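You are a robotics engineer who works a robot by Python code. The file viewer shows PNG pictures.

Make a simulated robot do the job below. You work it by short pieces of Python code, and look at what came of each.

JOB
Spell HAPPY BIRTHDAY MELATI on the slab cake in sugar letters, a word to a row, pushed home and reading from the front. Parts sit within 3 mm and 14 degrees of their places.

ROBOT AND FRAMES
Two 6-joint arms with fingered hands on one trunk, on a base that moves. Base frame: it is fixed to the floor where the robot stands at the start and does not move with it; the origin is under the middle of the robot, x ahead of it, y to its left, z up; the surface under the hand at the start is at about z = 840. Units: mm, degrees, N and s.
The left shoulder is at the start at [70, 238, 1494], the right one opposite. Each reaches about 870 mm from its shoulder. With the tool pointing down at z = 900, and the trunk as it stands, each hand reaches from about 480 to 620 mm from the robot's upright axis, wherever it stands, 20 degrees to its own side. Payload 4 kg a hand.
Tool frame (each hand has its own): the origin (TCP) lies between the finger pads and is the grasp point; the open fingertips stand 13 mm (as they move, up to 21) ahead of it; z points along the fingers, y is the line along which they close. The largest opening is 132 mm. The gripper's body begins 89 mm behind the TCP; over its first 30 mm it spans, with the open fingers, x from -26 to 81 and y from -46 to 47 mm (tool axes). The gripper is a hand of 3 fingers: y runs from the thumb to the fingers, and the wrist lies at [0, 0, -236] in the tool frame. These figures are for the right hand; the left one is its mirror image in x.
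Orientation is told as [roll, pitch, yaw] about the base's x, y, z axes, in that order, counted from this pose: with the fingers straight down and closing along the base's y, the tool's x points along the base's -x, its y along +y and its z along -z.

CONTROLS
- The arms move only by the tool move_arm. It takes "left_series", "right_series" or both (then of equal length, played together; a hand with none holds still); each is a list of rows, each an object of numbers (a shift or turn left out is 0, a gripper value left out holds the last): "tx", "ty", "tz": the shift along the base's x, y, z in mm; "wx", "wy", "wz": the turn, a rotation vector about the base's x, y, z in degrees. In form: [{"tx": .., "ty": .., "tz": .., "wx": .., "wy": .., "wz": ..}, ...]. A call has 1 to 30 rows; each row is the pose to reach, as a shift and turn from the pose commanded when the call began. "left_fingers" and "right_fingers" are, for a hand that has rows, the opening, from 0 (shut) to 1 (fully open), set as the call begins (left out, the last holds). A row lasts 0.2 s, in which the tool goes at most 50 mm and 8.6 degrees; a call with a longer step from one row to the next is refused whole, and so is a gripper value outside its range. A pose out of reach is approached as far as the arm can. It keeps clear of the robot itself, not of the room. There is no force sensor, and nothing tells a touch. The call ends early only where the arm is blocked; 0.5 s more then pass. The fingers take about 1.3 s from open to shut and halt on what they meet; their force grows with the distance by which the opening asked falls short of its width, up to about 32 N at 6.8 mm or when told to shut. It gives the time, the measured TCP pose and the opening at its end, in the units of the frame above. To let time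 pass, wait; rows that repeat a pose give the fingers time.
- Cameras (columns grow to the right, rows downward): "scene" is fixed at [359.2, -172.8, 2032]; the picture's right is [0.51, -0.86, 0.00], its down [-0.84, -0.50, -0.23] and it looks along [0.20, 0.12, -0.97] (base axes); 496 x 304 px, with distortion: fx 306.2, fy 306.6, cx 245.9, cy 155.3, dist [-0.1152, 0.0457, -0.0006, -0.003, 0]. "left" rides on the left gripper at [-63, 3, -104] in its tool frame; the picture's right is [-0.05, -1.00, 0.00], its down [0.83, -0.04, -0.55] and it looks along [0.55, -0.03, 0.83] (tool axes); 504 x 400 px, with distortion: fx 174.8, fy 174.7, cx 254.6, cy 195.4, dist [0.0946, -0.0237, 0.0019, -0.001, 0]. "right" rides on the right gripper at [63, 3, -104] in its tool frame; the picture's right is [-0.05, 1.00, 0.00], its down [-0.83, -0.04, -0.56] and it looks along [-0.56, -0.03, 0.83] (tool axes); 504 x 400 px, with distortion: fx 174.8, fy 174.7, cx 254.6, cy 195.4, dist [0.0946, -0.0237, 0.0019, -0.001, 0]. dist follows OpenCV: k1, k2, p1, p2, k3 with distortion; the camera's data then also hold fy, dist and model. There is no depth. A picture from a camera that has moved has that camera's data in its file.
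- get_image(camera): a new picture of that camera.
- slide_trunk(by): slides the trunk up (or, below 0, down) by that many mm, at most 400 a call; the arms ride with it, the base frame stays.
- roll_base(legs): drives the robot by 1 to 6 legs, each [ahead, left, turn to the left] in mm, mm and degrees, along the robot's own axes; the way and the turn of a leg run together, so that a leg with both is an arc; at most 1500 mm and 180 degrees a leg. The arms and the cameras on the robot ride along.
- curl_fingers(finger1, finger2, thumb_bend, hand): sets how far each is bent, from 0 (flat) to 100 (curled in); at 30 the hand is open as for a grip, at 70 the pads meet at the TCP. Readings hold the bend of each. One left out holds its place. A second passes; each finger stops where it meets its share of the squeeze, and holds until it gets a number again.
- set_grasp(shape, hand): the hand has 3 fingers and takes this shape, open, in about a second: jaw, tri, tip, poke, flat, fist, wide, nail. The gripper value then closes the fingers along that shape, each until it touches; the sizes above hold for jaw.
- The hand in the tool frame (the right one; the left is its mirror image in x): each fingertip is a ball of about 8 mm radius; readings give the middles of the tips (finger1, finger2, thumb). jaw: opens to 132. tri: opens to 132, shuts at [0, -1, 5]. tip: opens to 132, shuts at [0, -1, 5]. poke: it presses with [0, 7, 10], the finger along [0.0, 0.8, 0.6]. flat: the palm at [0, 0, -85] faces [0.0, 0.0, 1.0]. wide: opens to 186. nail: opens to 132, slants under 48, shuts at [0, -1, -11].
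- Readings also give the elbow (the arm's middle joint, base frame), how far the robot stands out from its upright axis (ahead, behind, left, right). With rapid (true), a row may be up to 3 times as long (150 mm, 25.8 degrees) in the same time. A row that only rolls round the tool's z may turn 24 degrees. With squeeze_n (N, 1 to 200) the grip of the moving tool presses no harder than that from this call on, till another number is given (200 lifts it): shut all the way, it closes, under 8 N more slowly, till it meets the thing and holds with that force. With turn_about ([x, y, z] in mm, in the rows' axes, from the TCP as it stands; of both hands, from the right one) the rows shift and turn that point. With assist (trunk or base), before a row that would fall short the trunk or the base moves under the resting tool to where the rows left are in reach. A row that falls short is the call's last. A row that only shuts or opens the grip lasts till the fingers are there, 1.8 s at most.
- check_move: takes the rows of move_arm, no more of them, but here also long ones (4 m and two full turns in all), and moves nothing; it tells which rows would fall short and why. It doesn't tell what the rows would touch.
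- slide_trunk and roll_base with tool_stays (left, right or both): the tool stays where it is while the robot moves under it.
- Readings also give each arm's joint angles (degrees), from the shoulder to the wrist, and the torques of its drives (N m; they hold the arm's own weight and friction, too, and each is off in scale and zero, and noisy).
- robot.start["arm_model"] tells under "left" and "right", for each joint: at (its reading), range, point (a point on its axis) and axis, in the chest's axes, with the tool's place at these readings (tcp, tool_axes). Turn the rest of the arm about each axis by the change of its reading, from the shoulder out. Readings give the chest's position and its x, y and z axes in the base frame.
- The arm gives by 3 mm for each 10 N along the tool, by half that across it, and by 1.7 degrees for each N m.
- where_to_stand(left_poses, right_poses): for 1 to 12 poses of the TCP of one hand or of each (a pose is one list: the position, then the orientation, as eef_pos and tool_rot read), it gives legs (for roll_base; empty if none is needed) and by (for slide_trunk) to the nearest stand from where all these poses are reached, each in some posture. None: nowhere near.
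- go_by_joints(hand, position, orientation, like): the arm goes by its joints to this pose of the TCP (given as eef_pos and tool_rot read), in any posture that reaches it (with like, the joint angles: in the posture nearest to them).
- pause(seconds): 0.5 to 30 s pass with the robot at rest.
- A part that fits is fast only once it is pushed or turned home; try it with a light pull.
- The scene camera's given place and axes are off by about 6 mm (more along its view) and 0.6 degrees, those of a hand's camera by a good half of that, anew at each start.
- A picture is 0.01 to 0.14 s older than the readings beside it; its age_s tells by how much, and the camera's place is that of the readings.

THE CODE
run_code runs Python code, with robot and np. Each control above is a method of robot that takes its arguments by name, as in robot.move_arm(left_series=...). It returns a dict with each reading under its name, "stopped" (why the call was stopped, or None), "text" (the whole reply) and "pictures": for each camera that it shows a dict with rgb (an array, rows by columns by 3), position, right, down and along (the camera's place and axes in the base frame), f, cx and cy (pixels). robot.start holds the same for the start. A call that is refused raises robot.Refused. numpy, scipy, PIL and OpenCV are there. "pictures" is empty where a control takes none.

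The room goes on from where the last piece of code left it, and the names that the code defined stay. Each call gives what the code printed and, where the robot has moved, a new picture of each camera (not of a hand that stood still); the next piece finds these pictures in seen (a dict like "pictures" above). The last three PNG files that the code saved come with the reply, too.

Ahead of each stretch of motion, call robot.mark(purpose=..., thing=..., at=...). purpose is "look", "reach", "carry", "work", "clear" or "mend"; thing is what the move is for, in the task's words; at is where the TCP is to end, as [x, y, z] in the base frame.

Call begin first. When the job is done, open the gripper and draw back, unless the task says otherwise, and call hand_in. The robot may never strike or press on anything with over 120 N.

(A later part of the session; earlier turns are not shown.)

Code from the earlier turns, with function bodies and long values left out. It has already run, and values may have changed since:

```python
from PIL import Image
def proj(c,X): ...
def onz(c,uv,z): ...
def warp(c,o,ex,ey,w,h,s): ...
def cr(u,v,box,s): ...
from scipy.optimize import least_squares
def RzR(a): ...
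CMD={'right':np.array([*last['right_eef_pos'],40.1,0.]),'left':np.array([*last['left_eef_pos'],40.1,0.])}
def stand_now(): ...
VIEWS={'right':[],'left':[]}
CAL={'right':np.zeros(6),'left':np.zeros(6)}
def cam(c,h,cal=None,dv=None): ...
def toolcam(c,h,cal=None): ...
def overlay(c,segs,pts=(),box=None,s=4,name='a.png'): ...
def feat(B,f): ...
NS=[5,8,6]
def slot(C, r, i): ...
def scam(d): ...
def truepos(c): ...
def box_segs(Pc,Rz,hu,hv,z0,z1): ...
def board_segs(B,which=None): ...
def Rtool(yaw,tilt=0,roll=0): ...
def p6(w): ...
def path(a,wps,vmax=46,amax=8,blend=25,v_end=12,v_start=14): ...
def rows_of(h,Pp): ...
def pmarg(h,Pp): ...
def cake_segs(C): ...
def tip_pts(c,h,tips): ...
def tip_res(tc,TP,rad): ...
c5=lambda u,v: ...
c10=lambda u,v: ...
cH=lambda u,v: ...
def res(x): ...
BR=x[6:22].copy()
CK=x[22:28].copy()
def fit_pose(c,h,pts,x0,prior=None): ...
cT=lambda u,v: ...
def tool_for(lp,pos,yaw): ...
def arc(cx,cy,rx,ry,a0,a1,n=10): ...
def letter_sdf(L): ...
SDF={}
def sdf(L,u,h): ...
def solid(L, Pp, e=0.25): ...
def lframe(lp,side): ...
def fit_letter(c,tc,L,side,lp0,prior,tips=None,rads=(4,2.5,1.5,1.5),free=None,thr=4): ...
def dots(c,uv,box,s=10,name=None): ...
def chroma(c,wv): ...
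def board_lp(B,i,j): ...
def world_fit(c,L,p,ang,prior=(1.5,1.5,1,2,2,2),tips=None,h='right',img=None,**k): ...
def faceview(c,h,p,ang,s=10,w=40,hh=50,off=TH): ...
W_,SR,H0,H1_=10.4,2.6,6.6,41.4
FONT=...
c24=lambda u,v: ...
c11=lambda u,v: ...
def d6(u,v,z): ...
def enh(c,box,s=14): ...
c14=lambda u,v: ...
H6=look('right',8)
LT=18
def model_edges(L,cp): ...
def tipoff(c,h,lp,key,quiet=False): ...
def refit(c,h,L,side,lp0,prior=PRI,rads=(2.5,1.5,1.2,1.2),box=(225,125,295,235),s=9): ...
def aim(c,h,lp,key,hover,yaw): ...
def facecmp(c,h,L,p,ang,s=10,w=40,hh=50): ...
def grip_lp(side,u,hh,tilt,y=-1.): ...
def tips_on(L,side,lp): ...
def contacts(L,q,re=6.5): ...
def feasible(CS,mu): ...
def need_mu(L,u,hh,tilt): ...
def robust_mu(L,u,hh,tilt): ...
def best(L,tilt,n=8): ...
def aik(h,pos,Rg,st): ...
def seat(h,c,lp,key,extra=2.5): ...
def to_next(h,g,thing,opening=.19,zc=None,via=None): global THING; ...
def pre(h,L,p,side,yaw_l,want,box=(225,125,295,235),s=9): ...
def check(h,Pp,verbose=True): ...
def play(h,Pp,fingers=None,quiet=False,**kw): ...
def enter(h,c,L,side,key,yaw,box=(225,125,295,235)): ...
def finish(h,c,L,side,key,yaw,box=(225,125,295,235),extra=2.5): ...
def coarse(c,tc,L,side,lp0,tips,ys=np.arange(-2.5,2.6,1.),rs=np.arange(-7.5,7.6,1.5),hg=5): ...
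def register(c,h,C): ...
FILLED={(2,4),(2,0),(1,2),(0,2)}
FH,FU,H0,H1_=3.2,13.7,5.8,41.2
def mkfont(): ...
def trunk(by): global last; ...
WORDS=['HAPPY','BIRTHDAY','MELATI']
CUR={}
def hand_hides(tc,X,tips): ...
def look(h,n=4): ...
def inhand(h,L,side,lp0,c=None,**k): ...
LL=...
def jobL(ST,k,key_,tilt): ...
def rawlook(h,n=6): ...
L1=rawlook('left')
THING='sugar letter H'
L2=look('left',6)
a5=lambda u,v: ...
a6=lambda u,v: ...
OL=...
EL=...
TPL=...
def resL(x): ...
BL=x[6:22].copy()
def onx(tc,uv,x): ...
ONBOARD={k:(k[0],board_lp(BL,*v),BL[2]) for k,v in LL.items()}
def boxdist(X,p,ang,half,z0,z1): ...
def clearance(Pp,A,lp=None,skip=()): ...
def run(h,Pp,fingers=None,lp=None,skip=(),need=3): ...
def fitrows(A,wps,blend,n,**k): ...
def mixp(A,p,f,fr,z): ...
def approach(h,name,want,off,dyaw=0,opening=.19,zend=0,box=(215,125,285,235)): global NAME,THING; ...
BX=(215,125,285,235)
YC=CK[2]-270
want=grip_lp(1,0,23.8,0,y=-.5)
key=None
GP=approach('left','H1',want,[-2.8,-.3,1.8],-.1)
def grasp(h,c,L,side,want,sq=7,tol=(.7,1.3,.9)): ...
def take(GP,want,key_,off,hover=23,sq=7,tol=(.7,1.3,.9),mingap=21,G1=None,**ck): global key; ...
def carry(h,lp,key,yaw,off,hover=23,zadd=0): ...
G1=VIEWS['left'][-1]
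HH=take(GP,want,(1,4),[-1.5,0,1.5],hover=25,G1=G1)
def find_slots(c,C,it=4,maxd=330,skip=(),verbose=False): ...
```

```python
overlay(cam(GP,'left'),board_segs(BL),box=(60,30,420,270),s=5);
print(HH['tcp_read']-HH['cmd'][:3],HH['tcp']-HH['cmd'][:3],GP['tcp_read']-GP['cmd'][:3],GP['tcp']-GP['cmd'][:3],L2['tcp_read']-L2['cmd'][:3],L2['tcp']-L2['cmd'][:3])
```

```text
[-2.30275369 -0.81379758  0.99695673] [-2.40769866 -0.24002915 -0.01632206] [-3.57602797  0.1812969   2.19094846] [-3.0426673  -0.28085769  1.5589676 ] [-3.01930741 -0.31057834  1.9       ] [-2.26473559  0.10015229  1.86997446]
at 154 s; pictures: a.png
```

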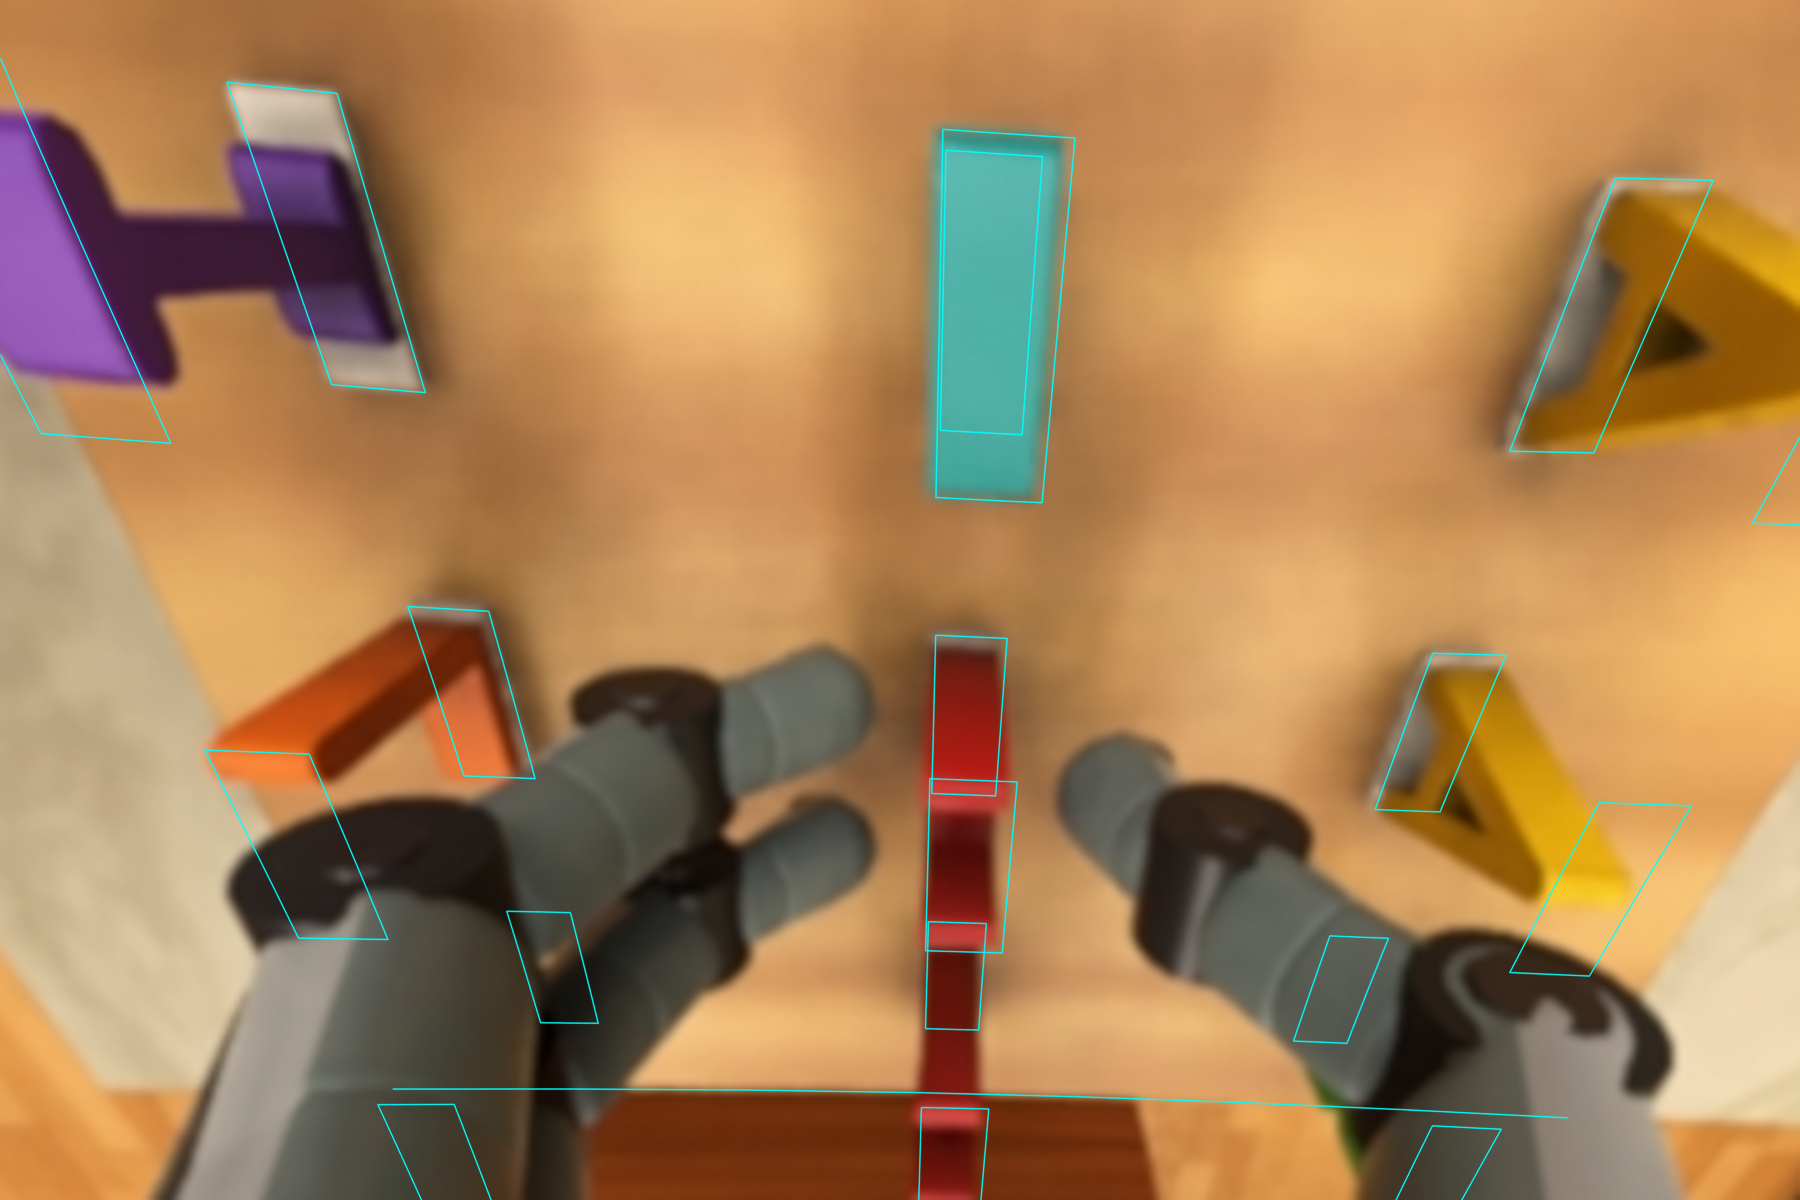

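```python
g5=lambda u,v: cr(u,v,(60,30),5); h4=lambda u,v: cr(u,v,(120,0),4)
OL+=[(2,('f',1,0,-1,-1),g5(231,85)),(2,('f',1,0,-1,1),g5(336,95)),(2,('f',1,0,1,-1),g5(331,383)),(2,('f',1,0,1,1),g5(422,391)),(2,('f',1,2,-1,-1),g5(1609,179)),(2,('f',1,2,-1,1),g5(1709,182)),(2,('f',1,2,1,-1),g5(1506,451)),
(2,('f',2,2,-1,-1),g5(1429,654)),(2,('f',2,2,-1,1),g5(1501,657)),(2,('f',2,0,-1,-1),g5(414,605)),(2,('f',2,0,-1,1),g5(490,610)),(2,('f',2,1,-1,-1),g5(934,636)),(2,('f',2,1,-1,1),g5(1003,639))]
HH['slots'][(2,3)]=np.array(h4(248,627)); HH['slots'][(1,6)]=np.array(h4(527,890))
L1['slots'].update(find_slots(cam(L1,'left'),CK,skip=FILLED))
VL=[L1,L2,GP,HH]
for c in VL[1:]:
    if 'tcp0' not in c: c['tcp0']=c['tcp'].copy(); c['tcp']=c['tcp']+[0,0,.35*(c['cmd'][2]+1.6-c['tcp'][2])]
def resL2(x):
    cal=x[:6]; B=x[6:22]; rad=x[22:24]; dC=x[24:30]; dv=x[30:].reshape(-1,6); cs=[cam(c,'left',cal,d) for c,d in zip(VL,dv)]; o=[]
    for k,f,uv in OL: o+=list((proj(cs[k],feat(B,f))[0]-uv)/.5)
    for k,ax,sg,uv in EL: q=RzR(B[2]).T@(onz(cs[k],uv,B[3])[0]-[B[0],B[1],B[3]]); o.append((q[ax]-sg*B[4+ax]/2)/.7)
    for c,v in zip(cs,VL):
        if v.get('slots'): o+=list(((proj(c,[slot(CK+dC,*k) for k in v['slots']])-np.array(list(v['slots'].values())))/.2).ravel())
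    o+=[v*.6 for v in tip_res(toolcam(L2,'left',cal),TPL,rad)]+list((rad-8)/.4)
    o+=list((B[3:]-BR[3:])/[.5,.7,.7,.2,.3,.4,.3,.4,.1,.1,.4,.15,.1])+list(dC/[.5,.5,.1,.5,.08,.15])
    o+=list(cal/[3,3,3,.35,.35,.35])+list((dv/[.55,.55,.55,.1,.1,.1]).ravel()); return np.array(o)
def fitL():
    global BL,CK
    s=least_squares(resL2,np.r_[CAL['left'],BL,8,8,np.zeros(6+6*len(VL))],loss='soft_l1'); x=s.x; sd_=np.sqrt(np.diag(np.linalg.inv(s.jac.T@s.jac)))
    print('cal',x[:6].round(2),sd_[:6].round(2)); print('B',x[6:22].round(2),x[22:24].round(2),'dC',x[24:30].round(2)); print(x[30:].reshape(-1,6).round(2),s.cost)
    return x
x=fitL(); CK0=CK.copy()
CAL['left']=x[:6].copy(); BL=x[6:22].copy(); CK=CK0+x[24:30]
for c,d in zip(VL,x[30:].reshape(-1,6)): c['dv']=d
ONBOARD={k:(k[0],board_lp(BL,*LL[k]),BL[2]) for k in ONBOARD}; YC=CK[2]-270
print((proj(cam(HH,'left'),[slot(CK,*k) for k in HH['slots']])-np.array(list(HH['slots'].values()))).round(2).tolist())
inhand('left','H',1,HH['lp']-[0,0,1,0,0,0],c=HH,box=BX); tipoff(HH,'left',HH['lp'],key);
```

```text
cal [ 0.92 -1.29  1.93  0.05 -0.49  0.07] [0.51 0.48 0.55 0.12 0.14 0.11]
B [794.04 346.77  84.55 869.5  239.59 250.06  55.94  75.17  -0.15  -9.83   2.84  13.92   5.38  43.64  12.82   4.96] [7.76 7.96] dC [ 0.05 -0.59 -0.02 -0.44 -0.01 -0.22]
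[[-0.04  0.67  0.08  0.04  0.03 -0.05]
 [ 0.09  0.04 -0.2   0.    0.04 -0.  ]
 [-0.08 -0.09  0.02  0.01 -0.03  0.01]
 [-0.02  0.09  0.5   0.14  0.02  0.  ]] 28.68670399110095
[[0.05, 0.07], [-0.07, -0.13], [-0.06, 0.1], [0.21, 0.18], [-0.06, -0.45]]
in hand [-0.2 -1.2 27.1  1.2 -0.8  0.7] 74 0.33 w 4.2 err [-2.4 -0.2  0.5]
top [-1.2  0.2 69.1] foot [-0.3  0.4 25.1] tip [0.1 0.5 7.1] yaw -0.6
at 154 s; pictures: none, as the robot has not moved
```

```python
def put(HH,extra=2.5):
    K=finish('left',HH,NAME[0],1,key,YC,box=BX,extra=extra); FILLED.add(key); return K
K=put(HH)
want=grip_lp(1,0,15.2,8,y=-.5)
GP=approach('left','A1',want,[-3,-.3,1.5],-.1)
Image.fromarray(np.hstack([GP['raw'],GP['im']])).resize((840,660)).save('a.png')
Image.fromarray(np.hstack([facecmp(c,'left',L,board_lp(BL,i,j),BL[2]) for c,L,i,j in ((GP,'D',0,1),(GP,'E',1,1))])).save('b.png')
```

```text
t=155.2 n=5 cmd=[ 644.9    9.9  949.5 -274.3    0.8   -1.2] err=[-2.7 -0.8  0.9] rot=[ 0.01 -0.04  0.1 ] w=4.2 chestz=1466.5 stop=None
in hand [-0.2 -1.1 27.9  0.7 -1.4  0.5] 71 0.3 w 4.2 err [-2.2 -1.2  0.4]
slots 3 dv [-0.4  1.3  1.1  0.   0.  -0. ] max 0.1
top [ 0.2 -0.2 57.1] foot [-0.3  0.3 13.1] tip [-0.4  0.5 -4.8] yaw 0.1
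entered dz 0.4
t=156.4 n=5 cmd=[ 644.9    9.9  933.8 -274.3    0.8   -1.2] err=[-3.1  0.3  2.6] rot=[-0.09 -0.03  0.  ] w=4.2 chestz=1466.5 stop=None
in hand [-0.  -0.7 27.4  0.  -1.7  0.6] 56 0.24 w 4.2 err [-2.6 -0.1  2.7]
slots 3 dv [ 0.2  0.6  0.2 -0.1  0.   0. ] max 0.22
top [ 0.4 -0.2 43.4] foot [-0.5  0.3 -0.5] tip [ -0.8   0.5 -18.5] yaw -0.0
rows 29 clear [(5.0, (1, 3)), (14.0, (0, 3))] margin 13.0 q2 6.0 q7 -127.0
t=163.5 n=29 cmd=[724.4 268.9 887.8 -95.3   8.   -0. ] err=[-1.   0.2  0.3] rot=[ 0.   -0.    0.05] w=25.1 chestz=1467.0 stop=None
want [-2.1 -0.5 19.7  0.  -8.   0. ] by arm [-2.7 -2.8 18.8 -0.  -8.   0.1] fit [-2.9 -1.7 19.   0.1 -8.1 -0.7] 73 0.19 err [-0.7  0.2  0.7]
tips on [[12.7, 16.2, 2.6], [0.8, 15.1, -2.5], [-11.0, 12.8, -0.0]]
at 164 s; pictures: scene, left, a.png, b.png
```

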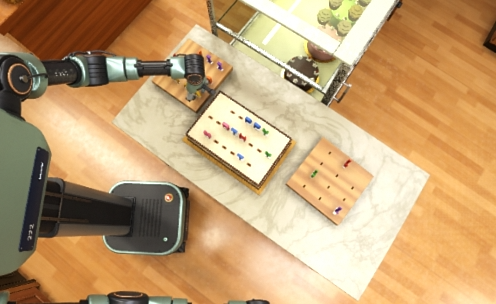

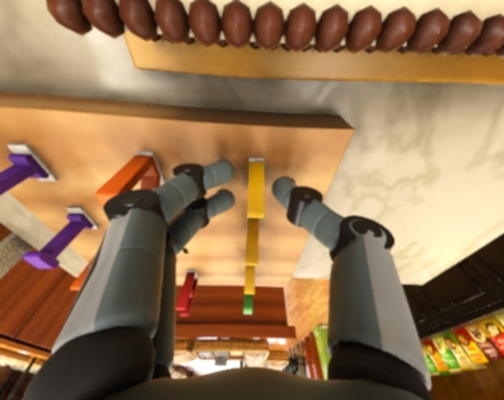

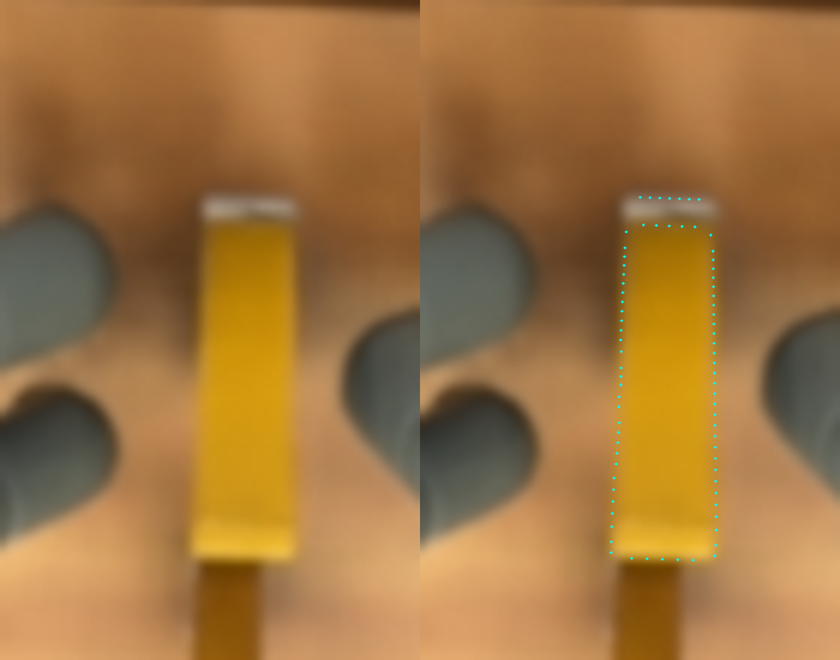

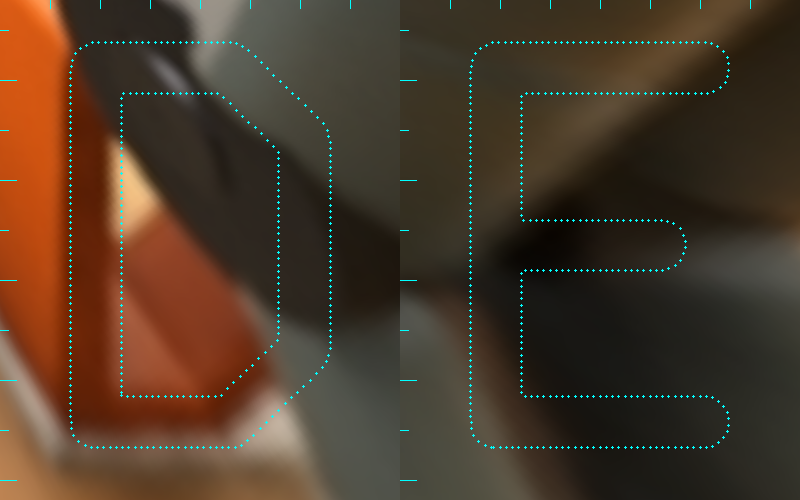

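```python
HH=take(GP,want,(1,6),[-2.6,0,1.3],hover=23,sq=6,tol=(.5,1.2,.8),mingap=20)
```

```text
in hand [-1.6  0.2 18.5  4.2 -8.1 -1. ] 56 0.24 w 6.6 err [-2.  -0.1  1.6]
tips on [[11.6, 15.4, 1.2], [-0.4, 14.3, -1.9], [-12.2, 12.0, 0.9]] gap 23.4 [[-12.0, 12.4, 5.5], [11.8, 12.4, 5.1], [0.2, -11.0, 3.2]]
rows 28 clear [(5.0, (1, 7)), (9.0, (1, 4))] margin 5.0 q2 2.0 q7 -127.0
t=171.7 n=28 cmd=[ 638.8  -65.3  950.2 -274.9    8.1    0. ] err=[-2.4 -1.4  0.7] rot=[-0.14  0.11  0.09] w=6.2 chestz=1466.2 stop=None
in hand [-2.  -0.1 18.3  4.5 -8.2 -0.6] 60 0.15 w 6.2 err [-2.2 -1.7  0.6]
slots 1 dv [-0.4  0.7 -0.1  0.   0.   0. ] max 0.03
top [-3.7 -0.7 66.1] foot [-0.3 -0.7 22.3] tip [ 1.  -0.8  4.3] yaw 1.0
at 172 s; pictures: scene, left, a.png
```

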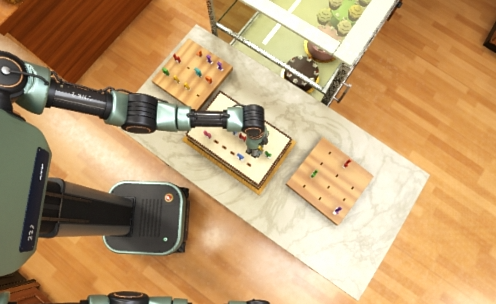

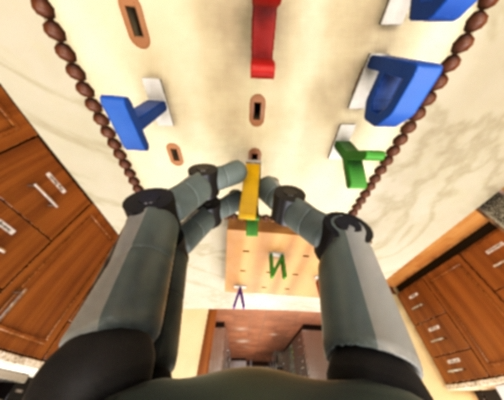

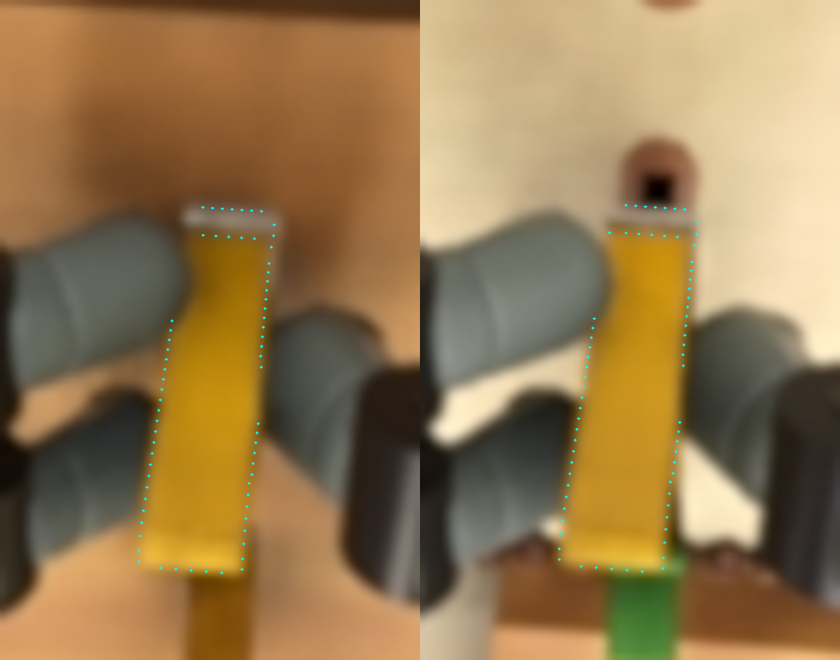

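```python
K=put(HH)
st=stand_now()
for t in (0,-6,-10,-14):
    lp=grip_lp(1,-1.3,39.5,t); ps=np.array([tool_for(lp,board_lp(BL,0,1)+[0,0,z],BL[2]-180) for z in (0,40,100)]+[tool_for(lp,slot(CK,1,5)+[0,0,z],YC) for z in (-3,23,70)]); q,m=pmarg('left',ps); print(t,m.round(0),q[:,5].round(0),q[:,3].round(0),np.array(tips_on('D',1,lp)).tolist())
```

```text
t=173.9 n=6 cmd=[ 640.6  -64.8  941.4 -275.3    8.    -4.4] err=[-2.4  0.   0.5] rot=[ 0.05 -0.01  0.28] w=6.2 chestz=1466.2 stop=None
in hand [-2.1 -0.3 18.   4.9 -8.3 -0.5] 50 0.17 w 6.2 err [-1.6 -0.3  0. ]
slots 1 dv [-0.6 -0.7  0.2 -0.   0.   0. ] max 0.04
top [ 0.2  0.1 57.5] foot [ 0.7  0.3 13.5] tip [ 0.8  0.4 -4.5] yaw 0.1
entered dz -0.3
t=175.3 n=5 cmd=[ 640.6  -64.8  925.4 -275.3    8.    -4.4] err=[-2.  -0.3  1.8] rot=[-0.05 -0.    0.28] w=5.5 chestz=1467.2 stop=None
in hand [-2.7  0.1 17.4  3.5 -8.4 -0.2] 57 0.21 w 5.5 err [-1.9 -0.5  2. ]
slots 1 dv [-0.9 -0.6  0.2 -0.   0.   0. ] max 0.03
top [ 0.4  0.7 44.1] foot [-0.3  0.9  0.1] tip [ -0.5   1.  -17.8] yaw -0.3
0 [20. 27. 24.  8. 12. 15.] [ -80.  -85.  -91.  -86.  -91. -100.] [64. 72. 81. 47. 53. 62.] [[10.7, 39.3, 1.4], [-1.3, 39.9, -1.3], [-13.3, 39.3, 0.3]]
-6 [21. 29. 20.  2.  5. 11.] [ -74.  -78.  -82.  -85.  -92. -101.] [66. 74. 83. 34. 42. 53.] [[10.6, 38.0, 0.4], [-1.3, 39.9, -1.3], [-13.3, 40.6, 0.3]]
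-10 [22. 29. 16. -3.  1.  7.] [ -71.  -73.  -76.  -79.  -90. -101.] [67. 74. 84. 14. 32. 45.] [[10.5, 37.2, -0.2], [-1.2, 39.9, -1.3], [-13.2, 41.4, 0.2]]
-14 [22. 29. 13. -7. -4.  2.] [-67. -69. -69. -83. -85. -99.] [67. 75. 84. 14. 14. 35.] [[10.3, 36.4, -1.0], [-1.2, 39.9, -1.3], [-13.0, 42.2, 0.2]]
at 175 s; pictures: scene, left
```

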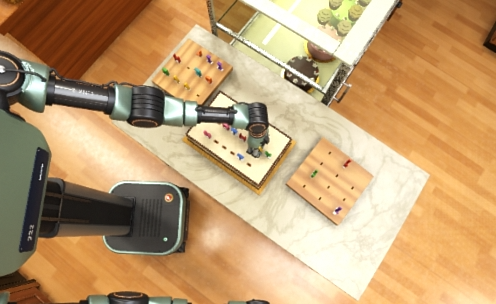

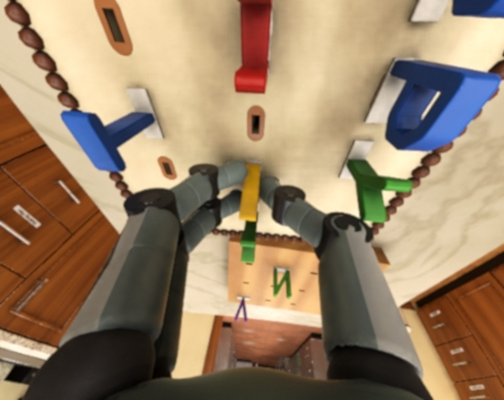

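```python
want=grip_lp(1,-1.2,39.7,-6,y=-.3)
GP=approach('left','D',want,[-1.8,0,1],0)
Image.fromarray(np.hstack([GP['raw'],GP['im']])).resize((840,660)).save('a.png')
```

```text
rows 29 clear [(2.0, (0, 4)), (6.0, (1, 7))] margin -2.0 q2 4.0 q7 -132.0
Traceback (most recent call last):
  File "code87", line 3, in <module>
    GP=approach('left','D',want,[-1.8,0,1],0)
  File "code78", line 41, in approach
    run(h,Pp,opening,skip=(name,key))
    ~~~^^^^^^^^^^^^^^^^^^^^^^^^^^^^^^
  File "code78", line 19, in run
    if cl[0][0]<need: raise RuntimeError('too close')
                      ^^^^^^^^^^^^^^^^^^^^^^^^^^^^^^^
RuntimeError: too close
at 175 s; pictures: none, as the robot has not moved
```

```python
def appath(A,g,dz=0):
    zc=CK[3]+44+13+10+dz; w0=mixp(A,g,0,0,zc); w0[4:]=A[4:]*[.7,0]
    w1=mixp(A,g,.25,.2,zc+5); w1[4:]=(w0[4]*.7+g[4]*.3,0); w2=mixp(A,g,.75,.7,zc); w2[5]=g[5]
    return np.vstack([A,fitrows(A,[w0,w1,w2,mixp(A,g,1,.95,BL[3]+44+13+22),mixp(A,g,1,1,BL[3]+44+13+6),g],[8,40,40,15,5],29,v_start=12)])
A=CMD['left'].copy(); g=tool_for(want,ONBOARD['D'][1],BL[2]-180); Pp=appath(A,g); q,m=pmarg('left',Pp)
for k in range(9): print(Pp[k].round(1),clearance(Pp[k:k+1],Pp[max(k-1,0)],None,('D',key))[0],m[k].round(0),q[k].round(0))
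print(slot(CK,0,4),slot(CK,1,6))
```

```text
[ 640.6  -64.8  925.4 -275.3    8.    -4.4] (np.float64(2.0), (0, 4)) -2.0 [  51.    4.    0.   21.   12.  -68. -132.]
[ 640.6  -64.8  934.6 -275.3    7.6   -3.6] (np.float64(2.0), (0, 4)) -0.0 [  47.    4.    0.   28.   11.  -72. -130.]
[ 640.6  -64.8  953.  -275.3    6.8   -2. ] (np.float64(6.0), (1, 7)) 3.0 [  44.    3.    0.   38.    8.  -78. -128.]
[ 642.   -61.8  977.1 -274.     5.5   -0. ] (np.float64(6.0), (1, 7)) 8.0 [  42.    3.    0.   47.    5.  -84. -125.]
[ 649.2  -46.8  978.1 -267.3    4.9    0. ] (np.float64(17.0), (1, 7)) 10.0 [  39.    4.    0.   51.    5.  -86. -119.]
[ 657.8  -28.7  979.2 -259.4    4.1    0. ] (np.float64(16.0), (1, 4)) 13.0 [  37.    5.    0.   55.    6.  -89. -111.]
[ 666.6  -10.3  980.3 -251.3    3.3    0. ] (np.float64(13.0), (1, 4)) 16.0 [  35.    7.    0.   59.    7.  -91. -104.]
[ 675.2    7.9  981.4 -243.1    2.5    0. ] (np.float64(13.0), (1, 4)) 18.0 [ 33.   9.   0.  62.   8. -93. -96.]
[ 683.1   24.4  981.7 -235.     2.     0. ] (np.float64(14.0), (1, 4)) 20.0 [ 32.  11.   0.  64.   9. -94. -89.]
[704.08162388 -53.06242768 909.96301158] [636.62539754 -66.38120401 909.96301158]
at 175 s; pictures: none, as the robot has not moved
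```

```python
def approach(h,name,want,off,dyaw=0,opening=.17,zend=0,box=(215,125,285,235),need=1.5):
    global THING,NAME
    L=name[0]; pL=ONBOARD[name][1]; g=tool_for(want,pL,BL[2]-180); g[:3]-=off; g[3]-=dyaw; g[2]+=zend; A=CMD[h].copy()
    THING='sugar letter '+L; NAME=name; robot.mark(purpose='reach',thing=THING,at=g[:3].round(0).tolist())
    run(h,appath(A,g),opening,skip=(name,key),need=need)
    c=pre(h,L,pL,1,BL[2]-180,want,box=box); Image.fromarray(np.hstack([c['raw'],c['im']])).resize((840,660)).save('a.png'); return c
GP=approach('left','D',want,[-1.8,0,1],0)
```

```text
rows 29 clear [(2.0, (0, 4)), (6.0, (1, 7))] margin -2.0 q2 3.0 q7 -132.0
t=182.9 n=29 cmd=[797.9 261.4 912.8 -95.4  -6.    0. ] err=[-2.7  0.8  2.3] rot=[ 0.2  -0.02  0.05] w=22.5 chestz=1466.0 stop=None
want [ 5.3 -0.3 44.   0.   6.   0. ] by arm [ 4.3 -0.3 44.3  0.   5.8  0. ] fit [ 4.4 -0.1 44.3  0.1  6.1  0. ] 62 0.29 err [-1.8  0.9  1.2]
tips on [[11.8, 38.5, 1.6], [-0.1, 40.4, -1.8], [-12.1, 41.1, -0.9]]
at 183 s; pictures: scene, left, a.png
```

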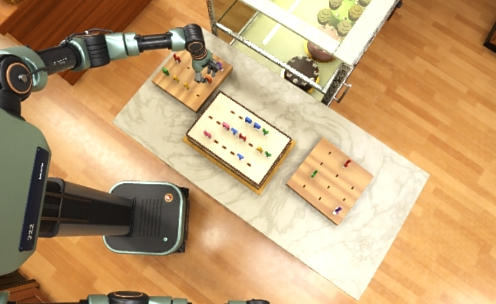

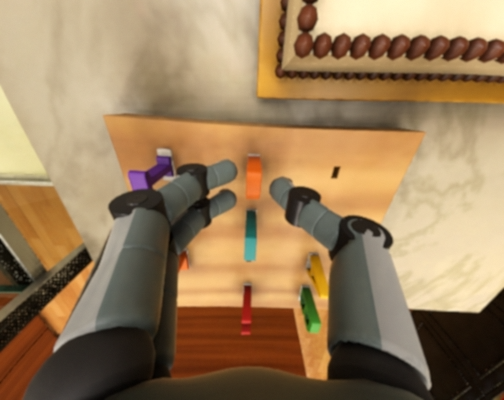

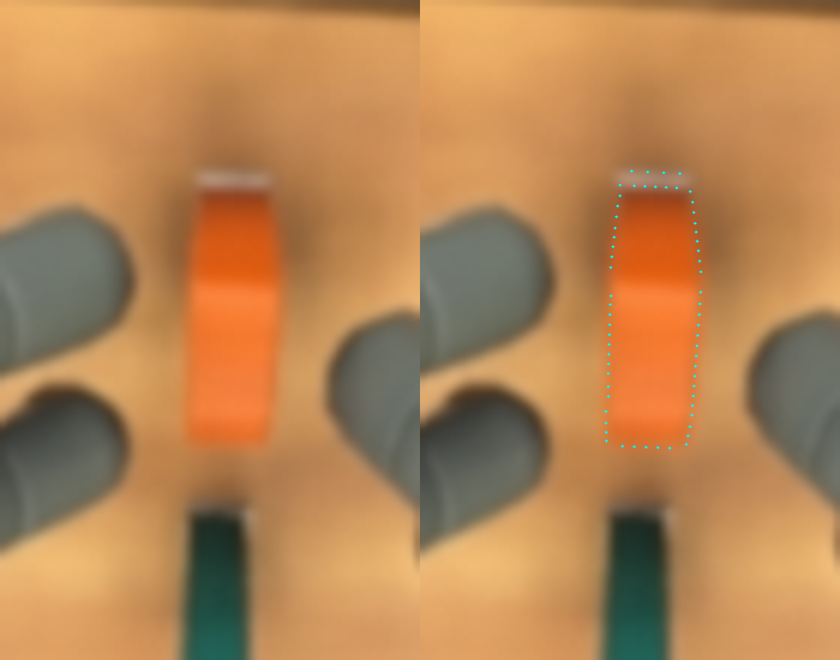

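```python
want=grip_lp(1,-1.2,39.4,-6,y=-.3)
HH=take(GP,want,(1,5),[-2.5,-.5,.7],hover=23,sq=6,tol=(.5,1.2,.8),mingap=21)
```

```text
in hand [ 5.3 -1.6 43.4  1.4  6.4  1.1] 44 0.23 w 6.2 err [-0.9  0.4  0.6]
tips on [[11.0, 37.6, 0.4], [-0.8, 39.5, -0.9], [-12.8, 40.3, -0.2]] gap 23.2 [[-12.6, 10.5, 5.0], [11.8, 10.3, 5.8], [-0.3, -12.8, 4.4]]
rows 28 clear [(7.0, (1, 4)), (9.0, (1, 6))] margin 4.0 q2 1.0 q7 -125.0
t=191.8 n=28 cmd=[ 641.9  -27.5  975.9 -274.9   -6.4   -0. ] err=[-2.4  0.7  1.4] rot=[-0.02  0.    0.1 ] w=5.5 chestz=1465.3 stop=None
in hand [ 4.9 -3.5 43.7  3.7  6.7  1.7] 36 0.27 w 5.5 err [-2.   0.2  0.6]
slots 3 dv [-0.4  0.1  0.4  0.   0.  -0.1] max 0.11
top [ 0.3  1.5 66.9] foot [ 3.   1.2 23. ] tip [4.1 1.1 5.1] yaw -1.9
at 192 s; pictures: scene, left, a.png
```

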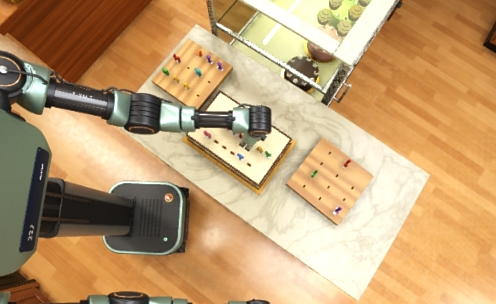

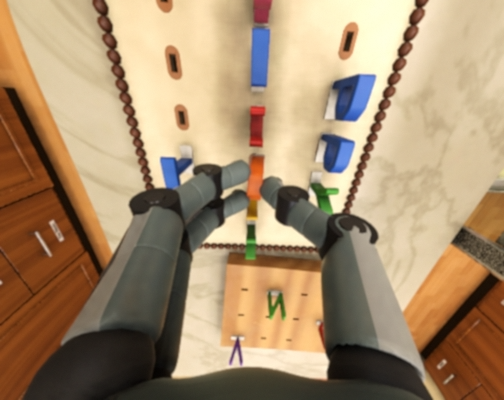

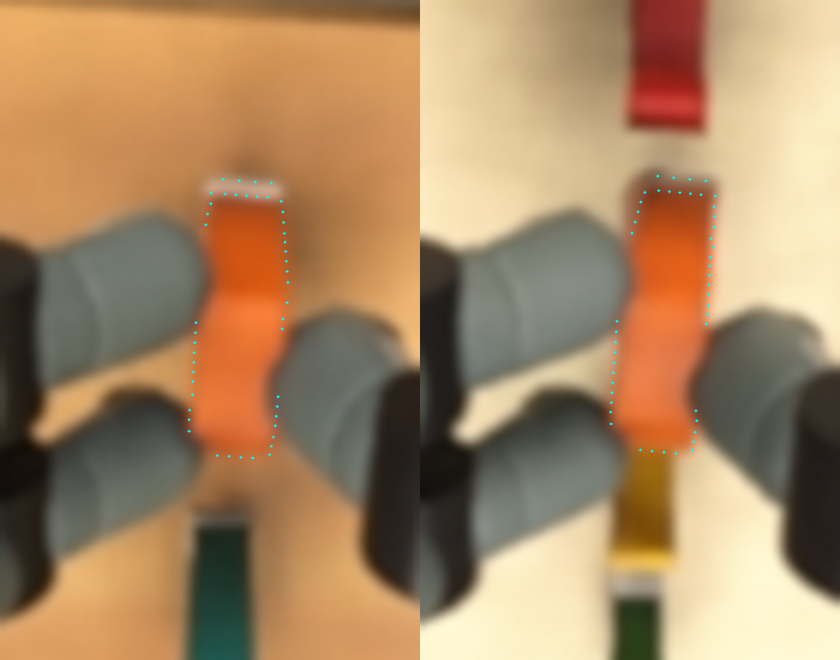

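```python
K=put(HH,2)
Image.fromarray(np.hstack([VIEWS['left'][-2]['im'],K['im']])).resize((840,660)).save('a.png')
```

```text
t=193.5 n=6 cmd=[ 641.5  -29.   966.5 -273.4   -6.8   -3.6] err=[-1.4 -2.   5.6] rot=[-0.39 -0.16  0.03] w=6.3 chestz=1467.2 stop=None
in hand [ 4.9 -4.9 42.   7.1  6.5  2.1] 45 0.23 w 6.3 err [-1.6 -1.3  4.9]
slots 3 dv [-0.9  0.2  0.9  0.   0.   0. ] max 0.09
top [-1.1 -1.8 63.7] foot [ 1.7 -1.9 19.8] tip [ 2.8 -1.9  1.8] yaw -0.5
NOT entered dz 4.7
Traceback (most recent call last):
  File "code91", line 2, in <module>
    K=put(HH,2)
  File "code84", line 3, in put
    K=finish('left',HH,NAME[0],1,key,YC,box=BX,extra=extra); FILLED.add(key); return K
  File "code52", line 13, in finish
    if not k['ok']: Image.fromarray(np.hstack([k['raw'],k['im']])).save('a.png'); raise RuntimeError('check')
                                                                                  ^^^^^^^^^^^^^^^^^^^^^^^^^^^
RuntimeError: check
at 193 s; pictures: scene, left, a.png
```

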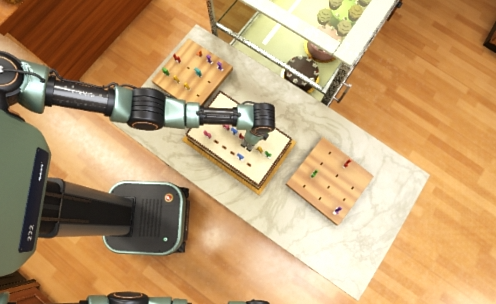

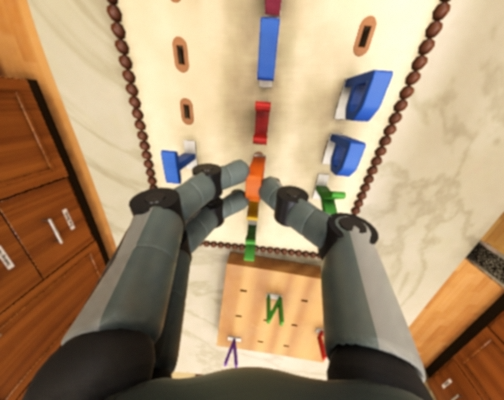

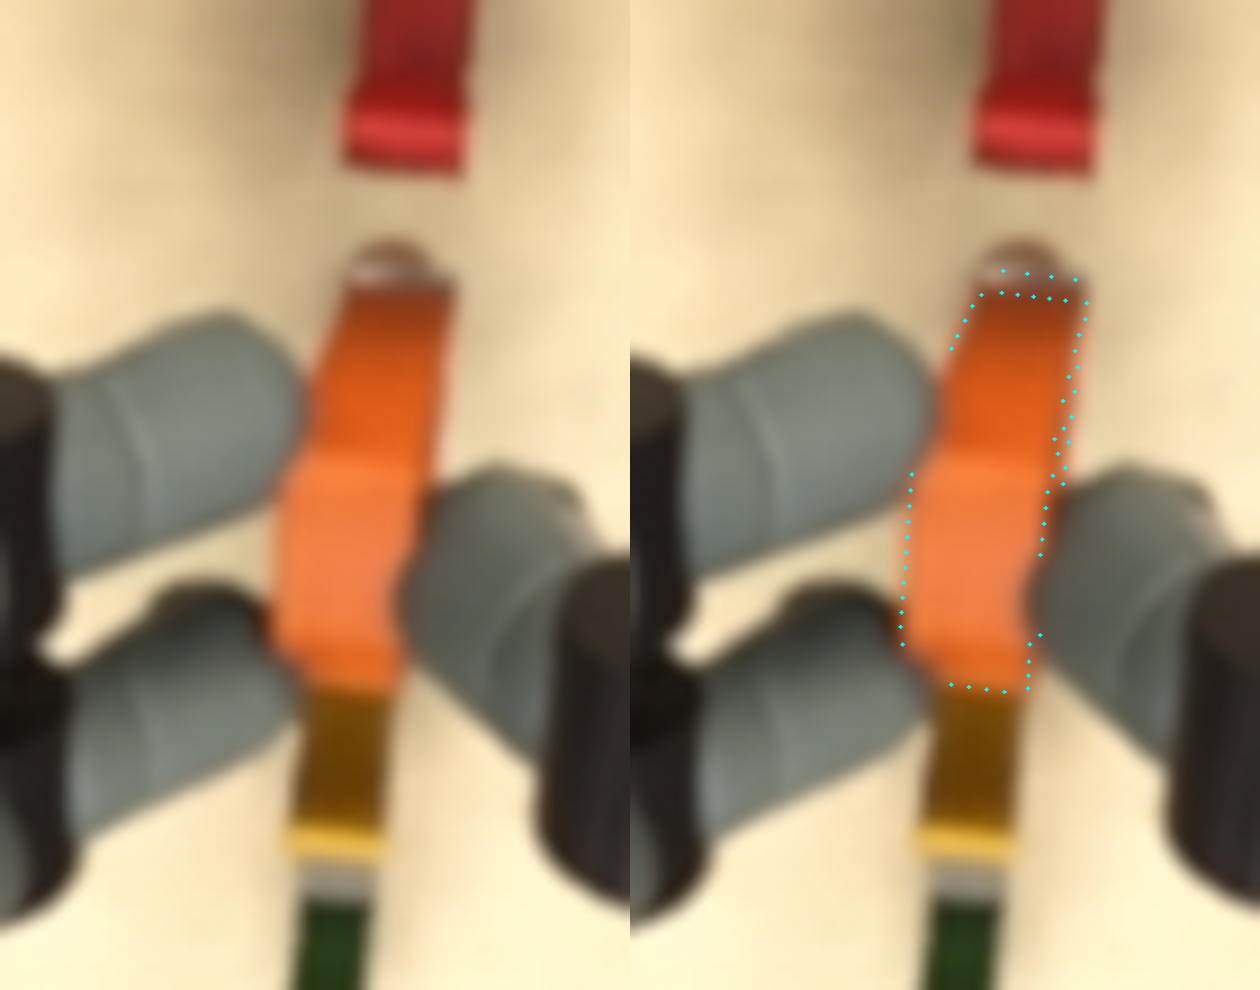

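```python
Kb=VIEWS['left'][-1]; A=CMD['left'].copy(); RK=RzR(CK[2])
robot.mark(purpose='mend',thing=THING,at=(A[:3]+[0,0,8]).round(0).tolist())
r=play('left',[A+d6(0,0,4.5),A+d6(-.5,.5,8),A+d6(-1,1,9)])
HH=inhand('left','D',1,[4.9,-4,43.2,5.5,6.6,1.8],prior=(.5,2.5,1.2,4,.7,3),box=BX); register(HH,'left',CK); tipoff(HH,'left',HH['lp'],key); print(HH['tips'].tolist())
Image.fromarray(np.hstack([HH['raw'],HH['im']])).resize((1050,825)).save('a.png')
```

```text
t=194.5 n=3 cmd=[ 640.6  -27.9  975.5 -273.4   -6.8   -3.6] err=[-2.6  1.3  1.3] rot=[-0.18 -0.07  0.04] w=5.9 chestz=1466.4 stop=None
in hand [ 4.9 -5.8 43.6  8.1  6.8  2.6] 38 0.2 w 5.9 err [-1.8  1.   1.1]
slots 3 dv [-0.3 -0.1  0.5  0.   0.   0. ] max 0.05
top [-1.8  1.7 66.9] foot [ 1.6  1.5 23. ] tip [3.  1.5 5.1] yaw -1.1
[[-12.0, 10.3, 6.7], [13.0, 11.0, 6.3], [-0.2, -11.8, 3.0]]
at 195 s; pictures: scene, left, a.png
```

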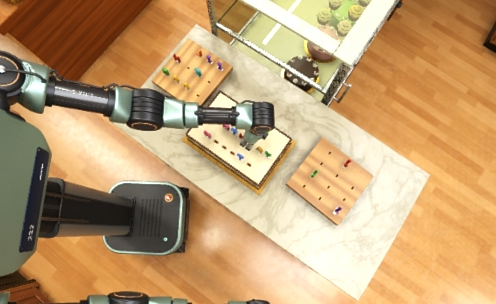

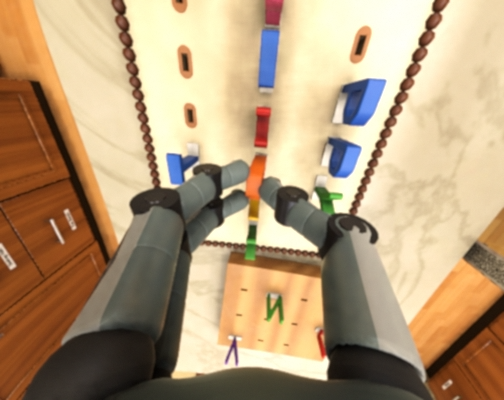

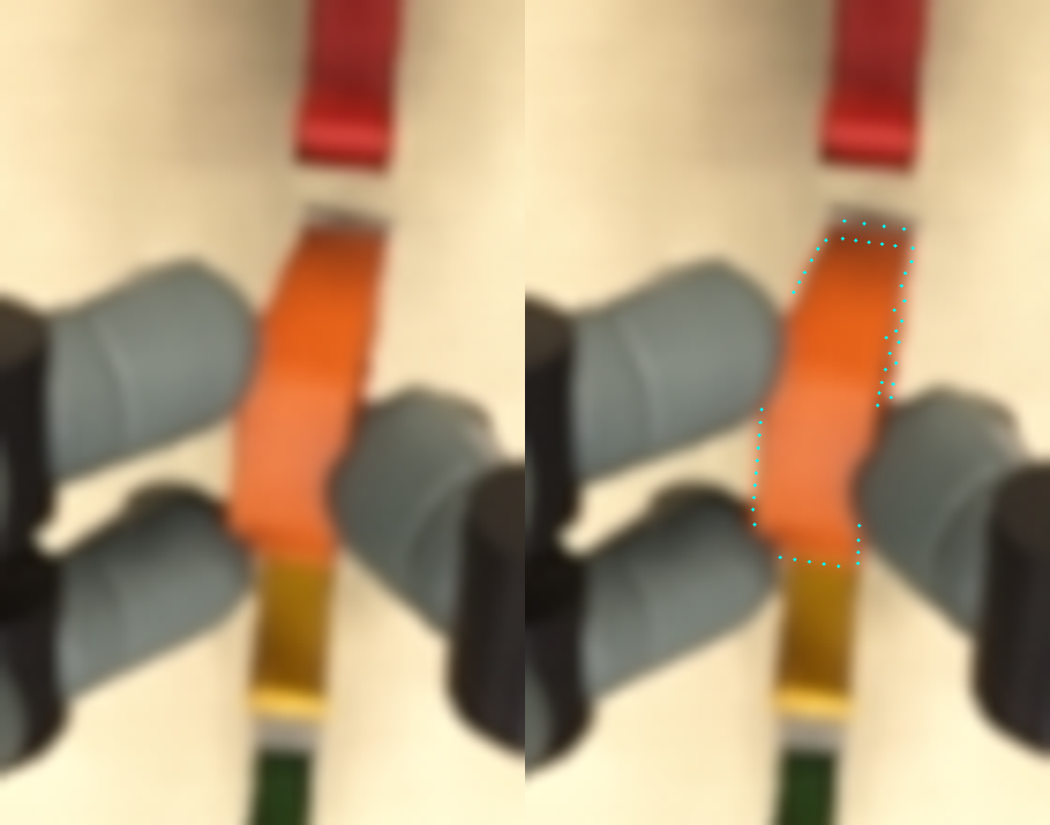

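```python
tc=toolcam(HH,'left'); CUR['cc']=cam(HH,'left')
lp,info=fit_letter(HH,tc,'D',1,[3.8,-5.8,43.8,8.1,5.2,2.6],np.array([1,2.5,.8,4,1.5,3]),tips=HH['tips'],rads=(1.5,1.2,1.2)); print(lp.round(1),info['n'],info['med']); o,_=tipoff(HH,'left',lp,key); i1=dots(HH,info['uv'],BX,9)
A=CMD['left'].copy(); u,v=-o[2][0],-o[2][1]*.8
r=play('left',[A+d6(u*.6,v*.6,-.4),A+d6(u,v,-1)])
HH=look('left',8); register(HH,'left',CK); CUR['cc']=cam(HH,'left')
lp,info=fit_letter(HH,toolcam(HH,'left'),'D',1,lp,np.array([.5,2.5,.6,4,.8,3]),tips=HH['tips'],rads=(2,1.2,1.2)); HH['lp']=lp; print(lp.round(1),info['n'],info['med']); o,_=tipoff(HH,'left',lp,key)
Image.fromarray(np.hstack([i1,dots(HH,info['uv'],BX,9)])).resize((1050,825)).save('a.png')
```

```text
[ 3.4 -5.9 43.8  8.2  4.   3.5] 45 0.20631837926808874
top [-1.8  1.2 66.9] foot [ 1.7  3.1 23. ] tip [3.1 3.9 5.1] yaw -2.1
t=195.2 n=2 cmd=[ 637.3  -30.8  974.5 -273.4   -6.8   -3.6] err=[-3.1  0.3  2.1] rot=[-0.18 -0.07  0.04] w=6.0 chestz=1466.4 stop=None
slots 3 dv [ 0.1  0.6  0.6  0.  -0.   0. ] max 0.03
[ 3.2 -6.  43.9  8.3  3.9  3.4] 40 0.2231273656909712
top [-5.5 -2.1 65.5] foot [-2.  -0.1 21.7] tip [-0.5  0.7  3.8] yaw -1.9
at 195 s; pictures: scene, left, a.png
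```

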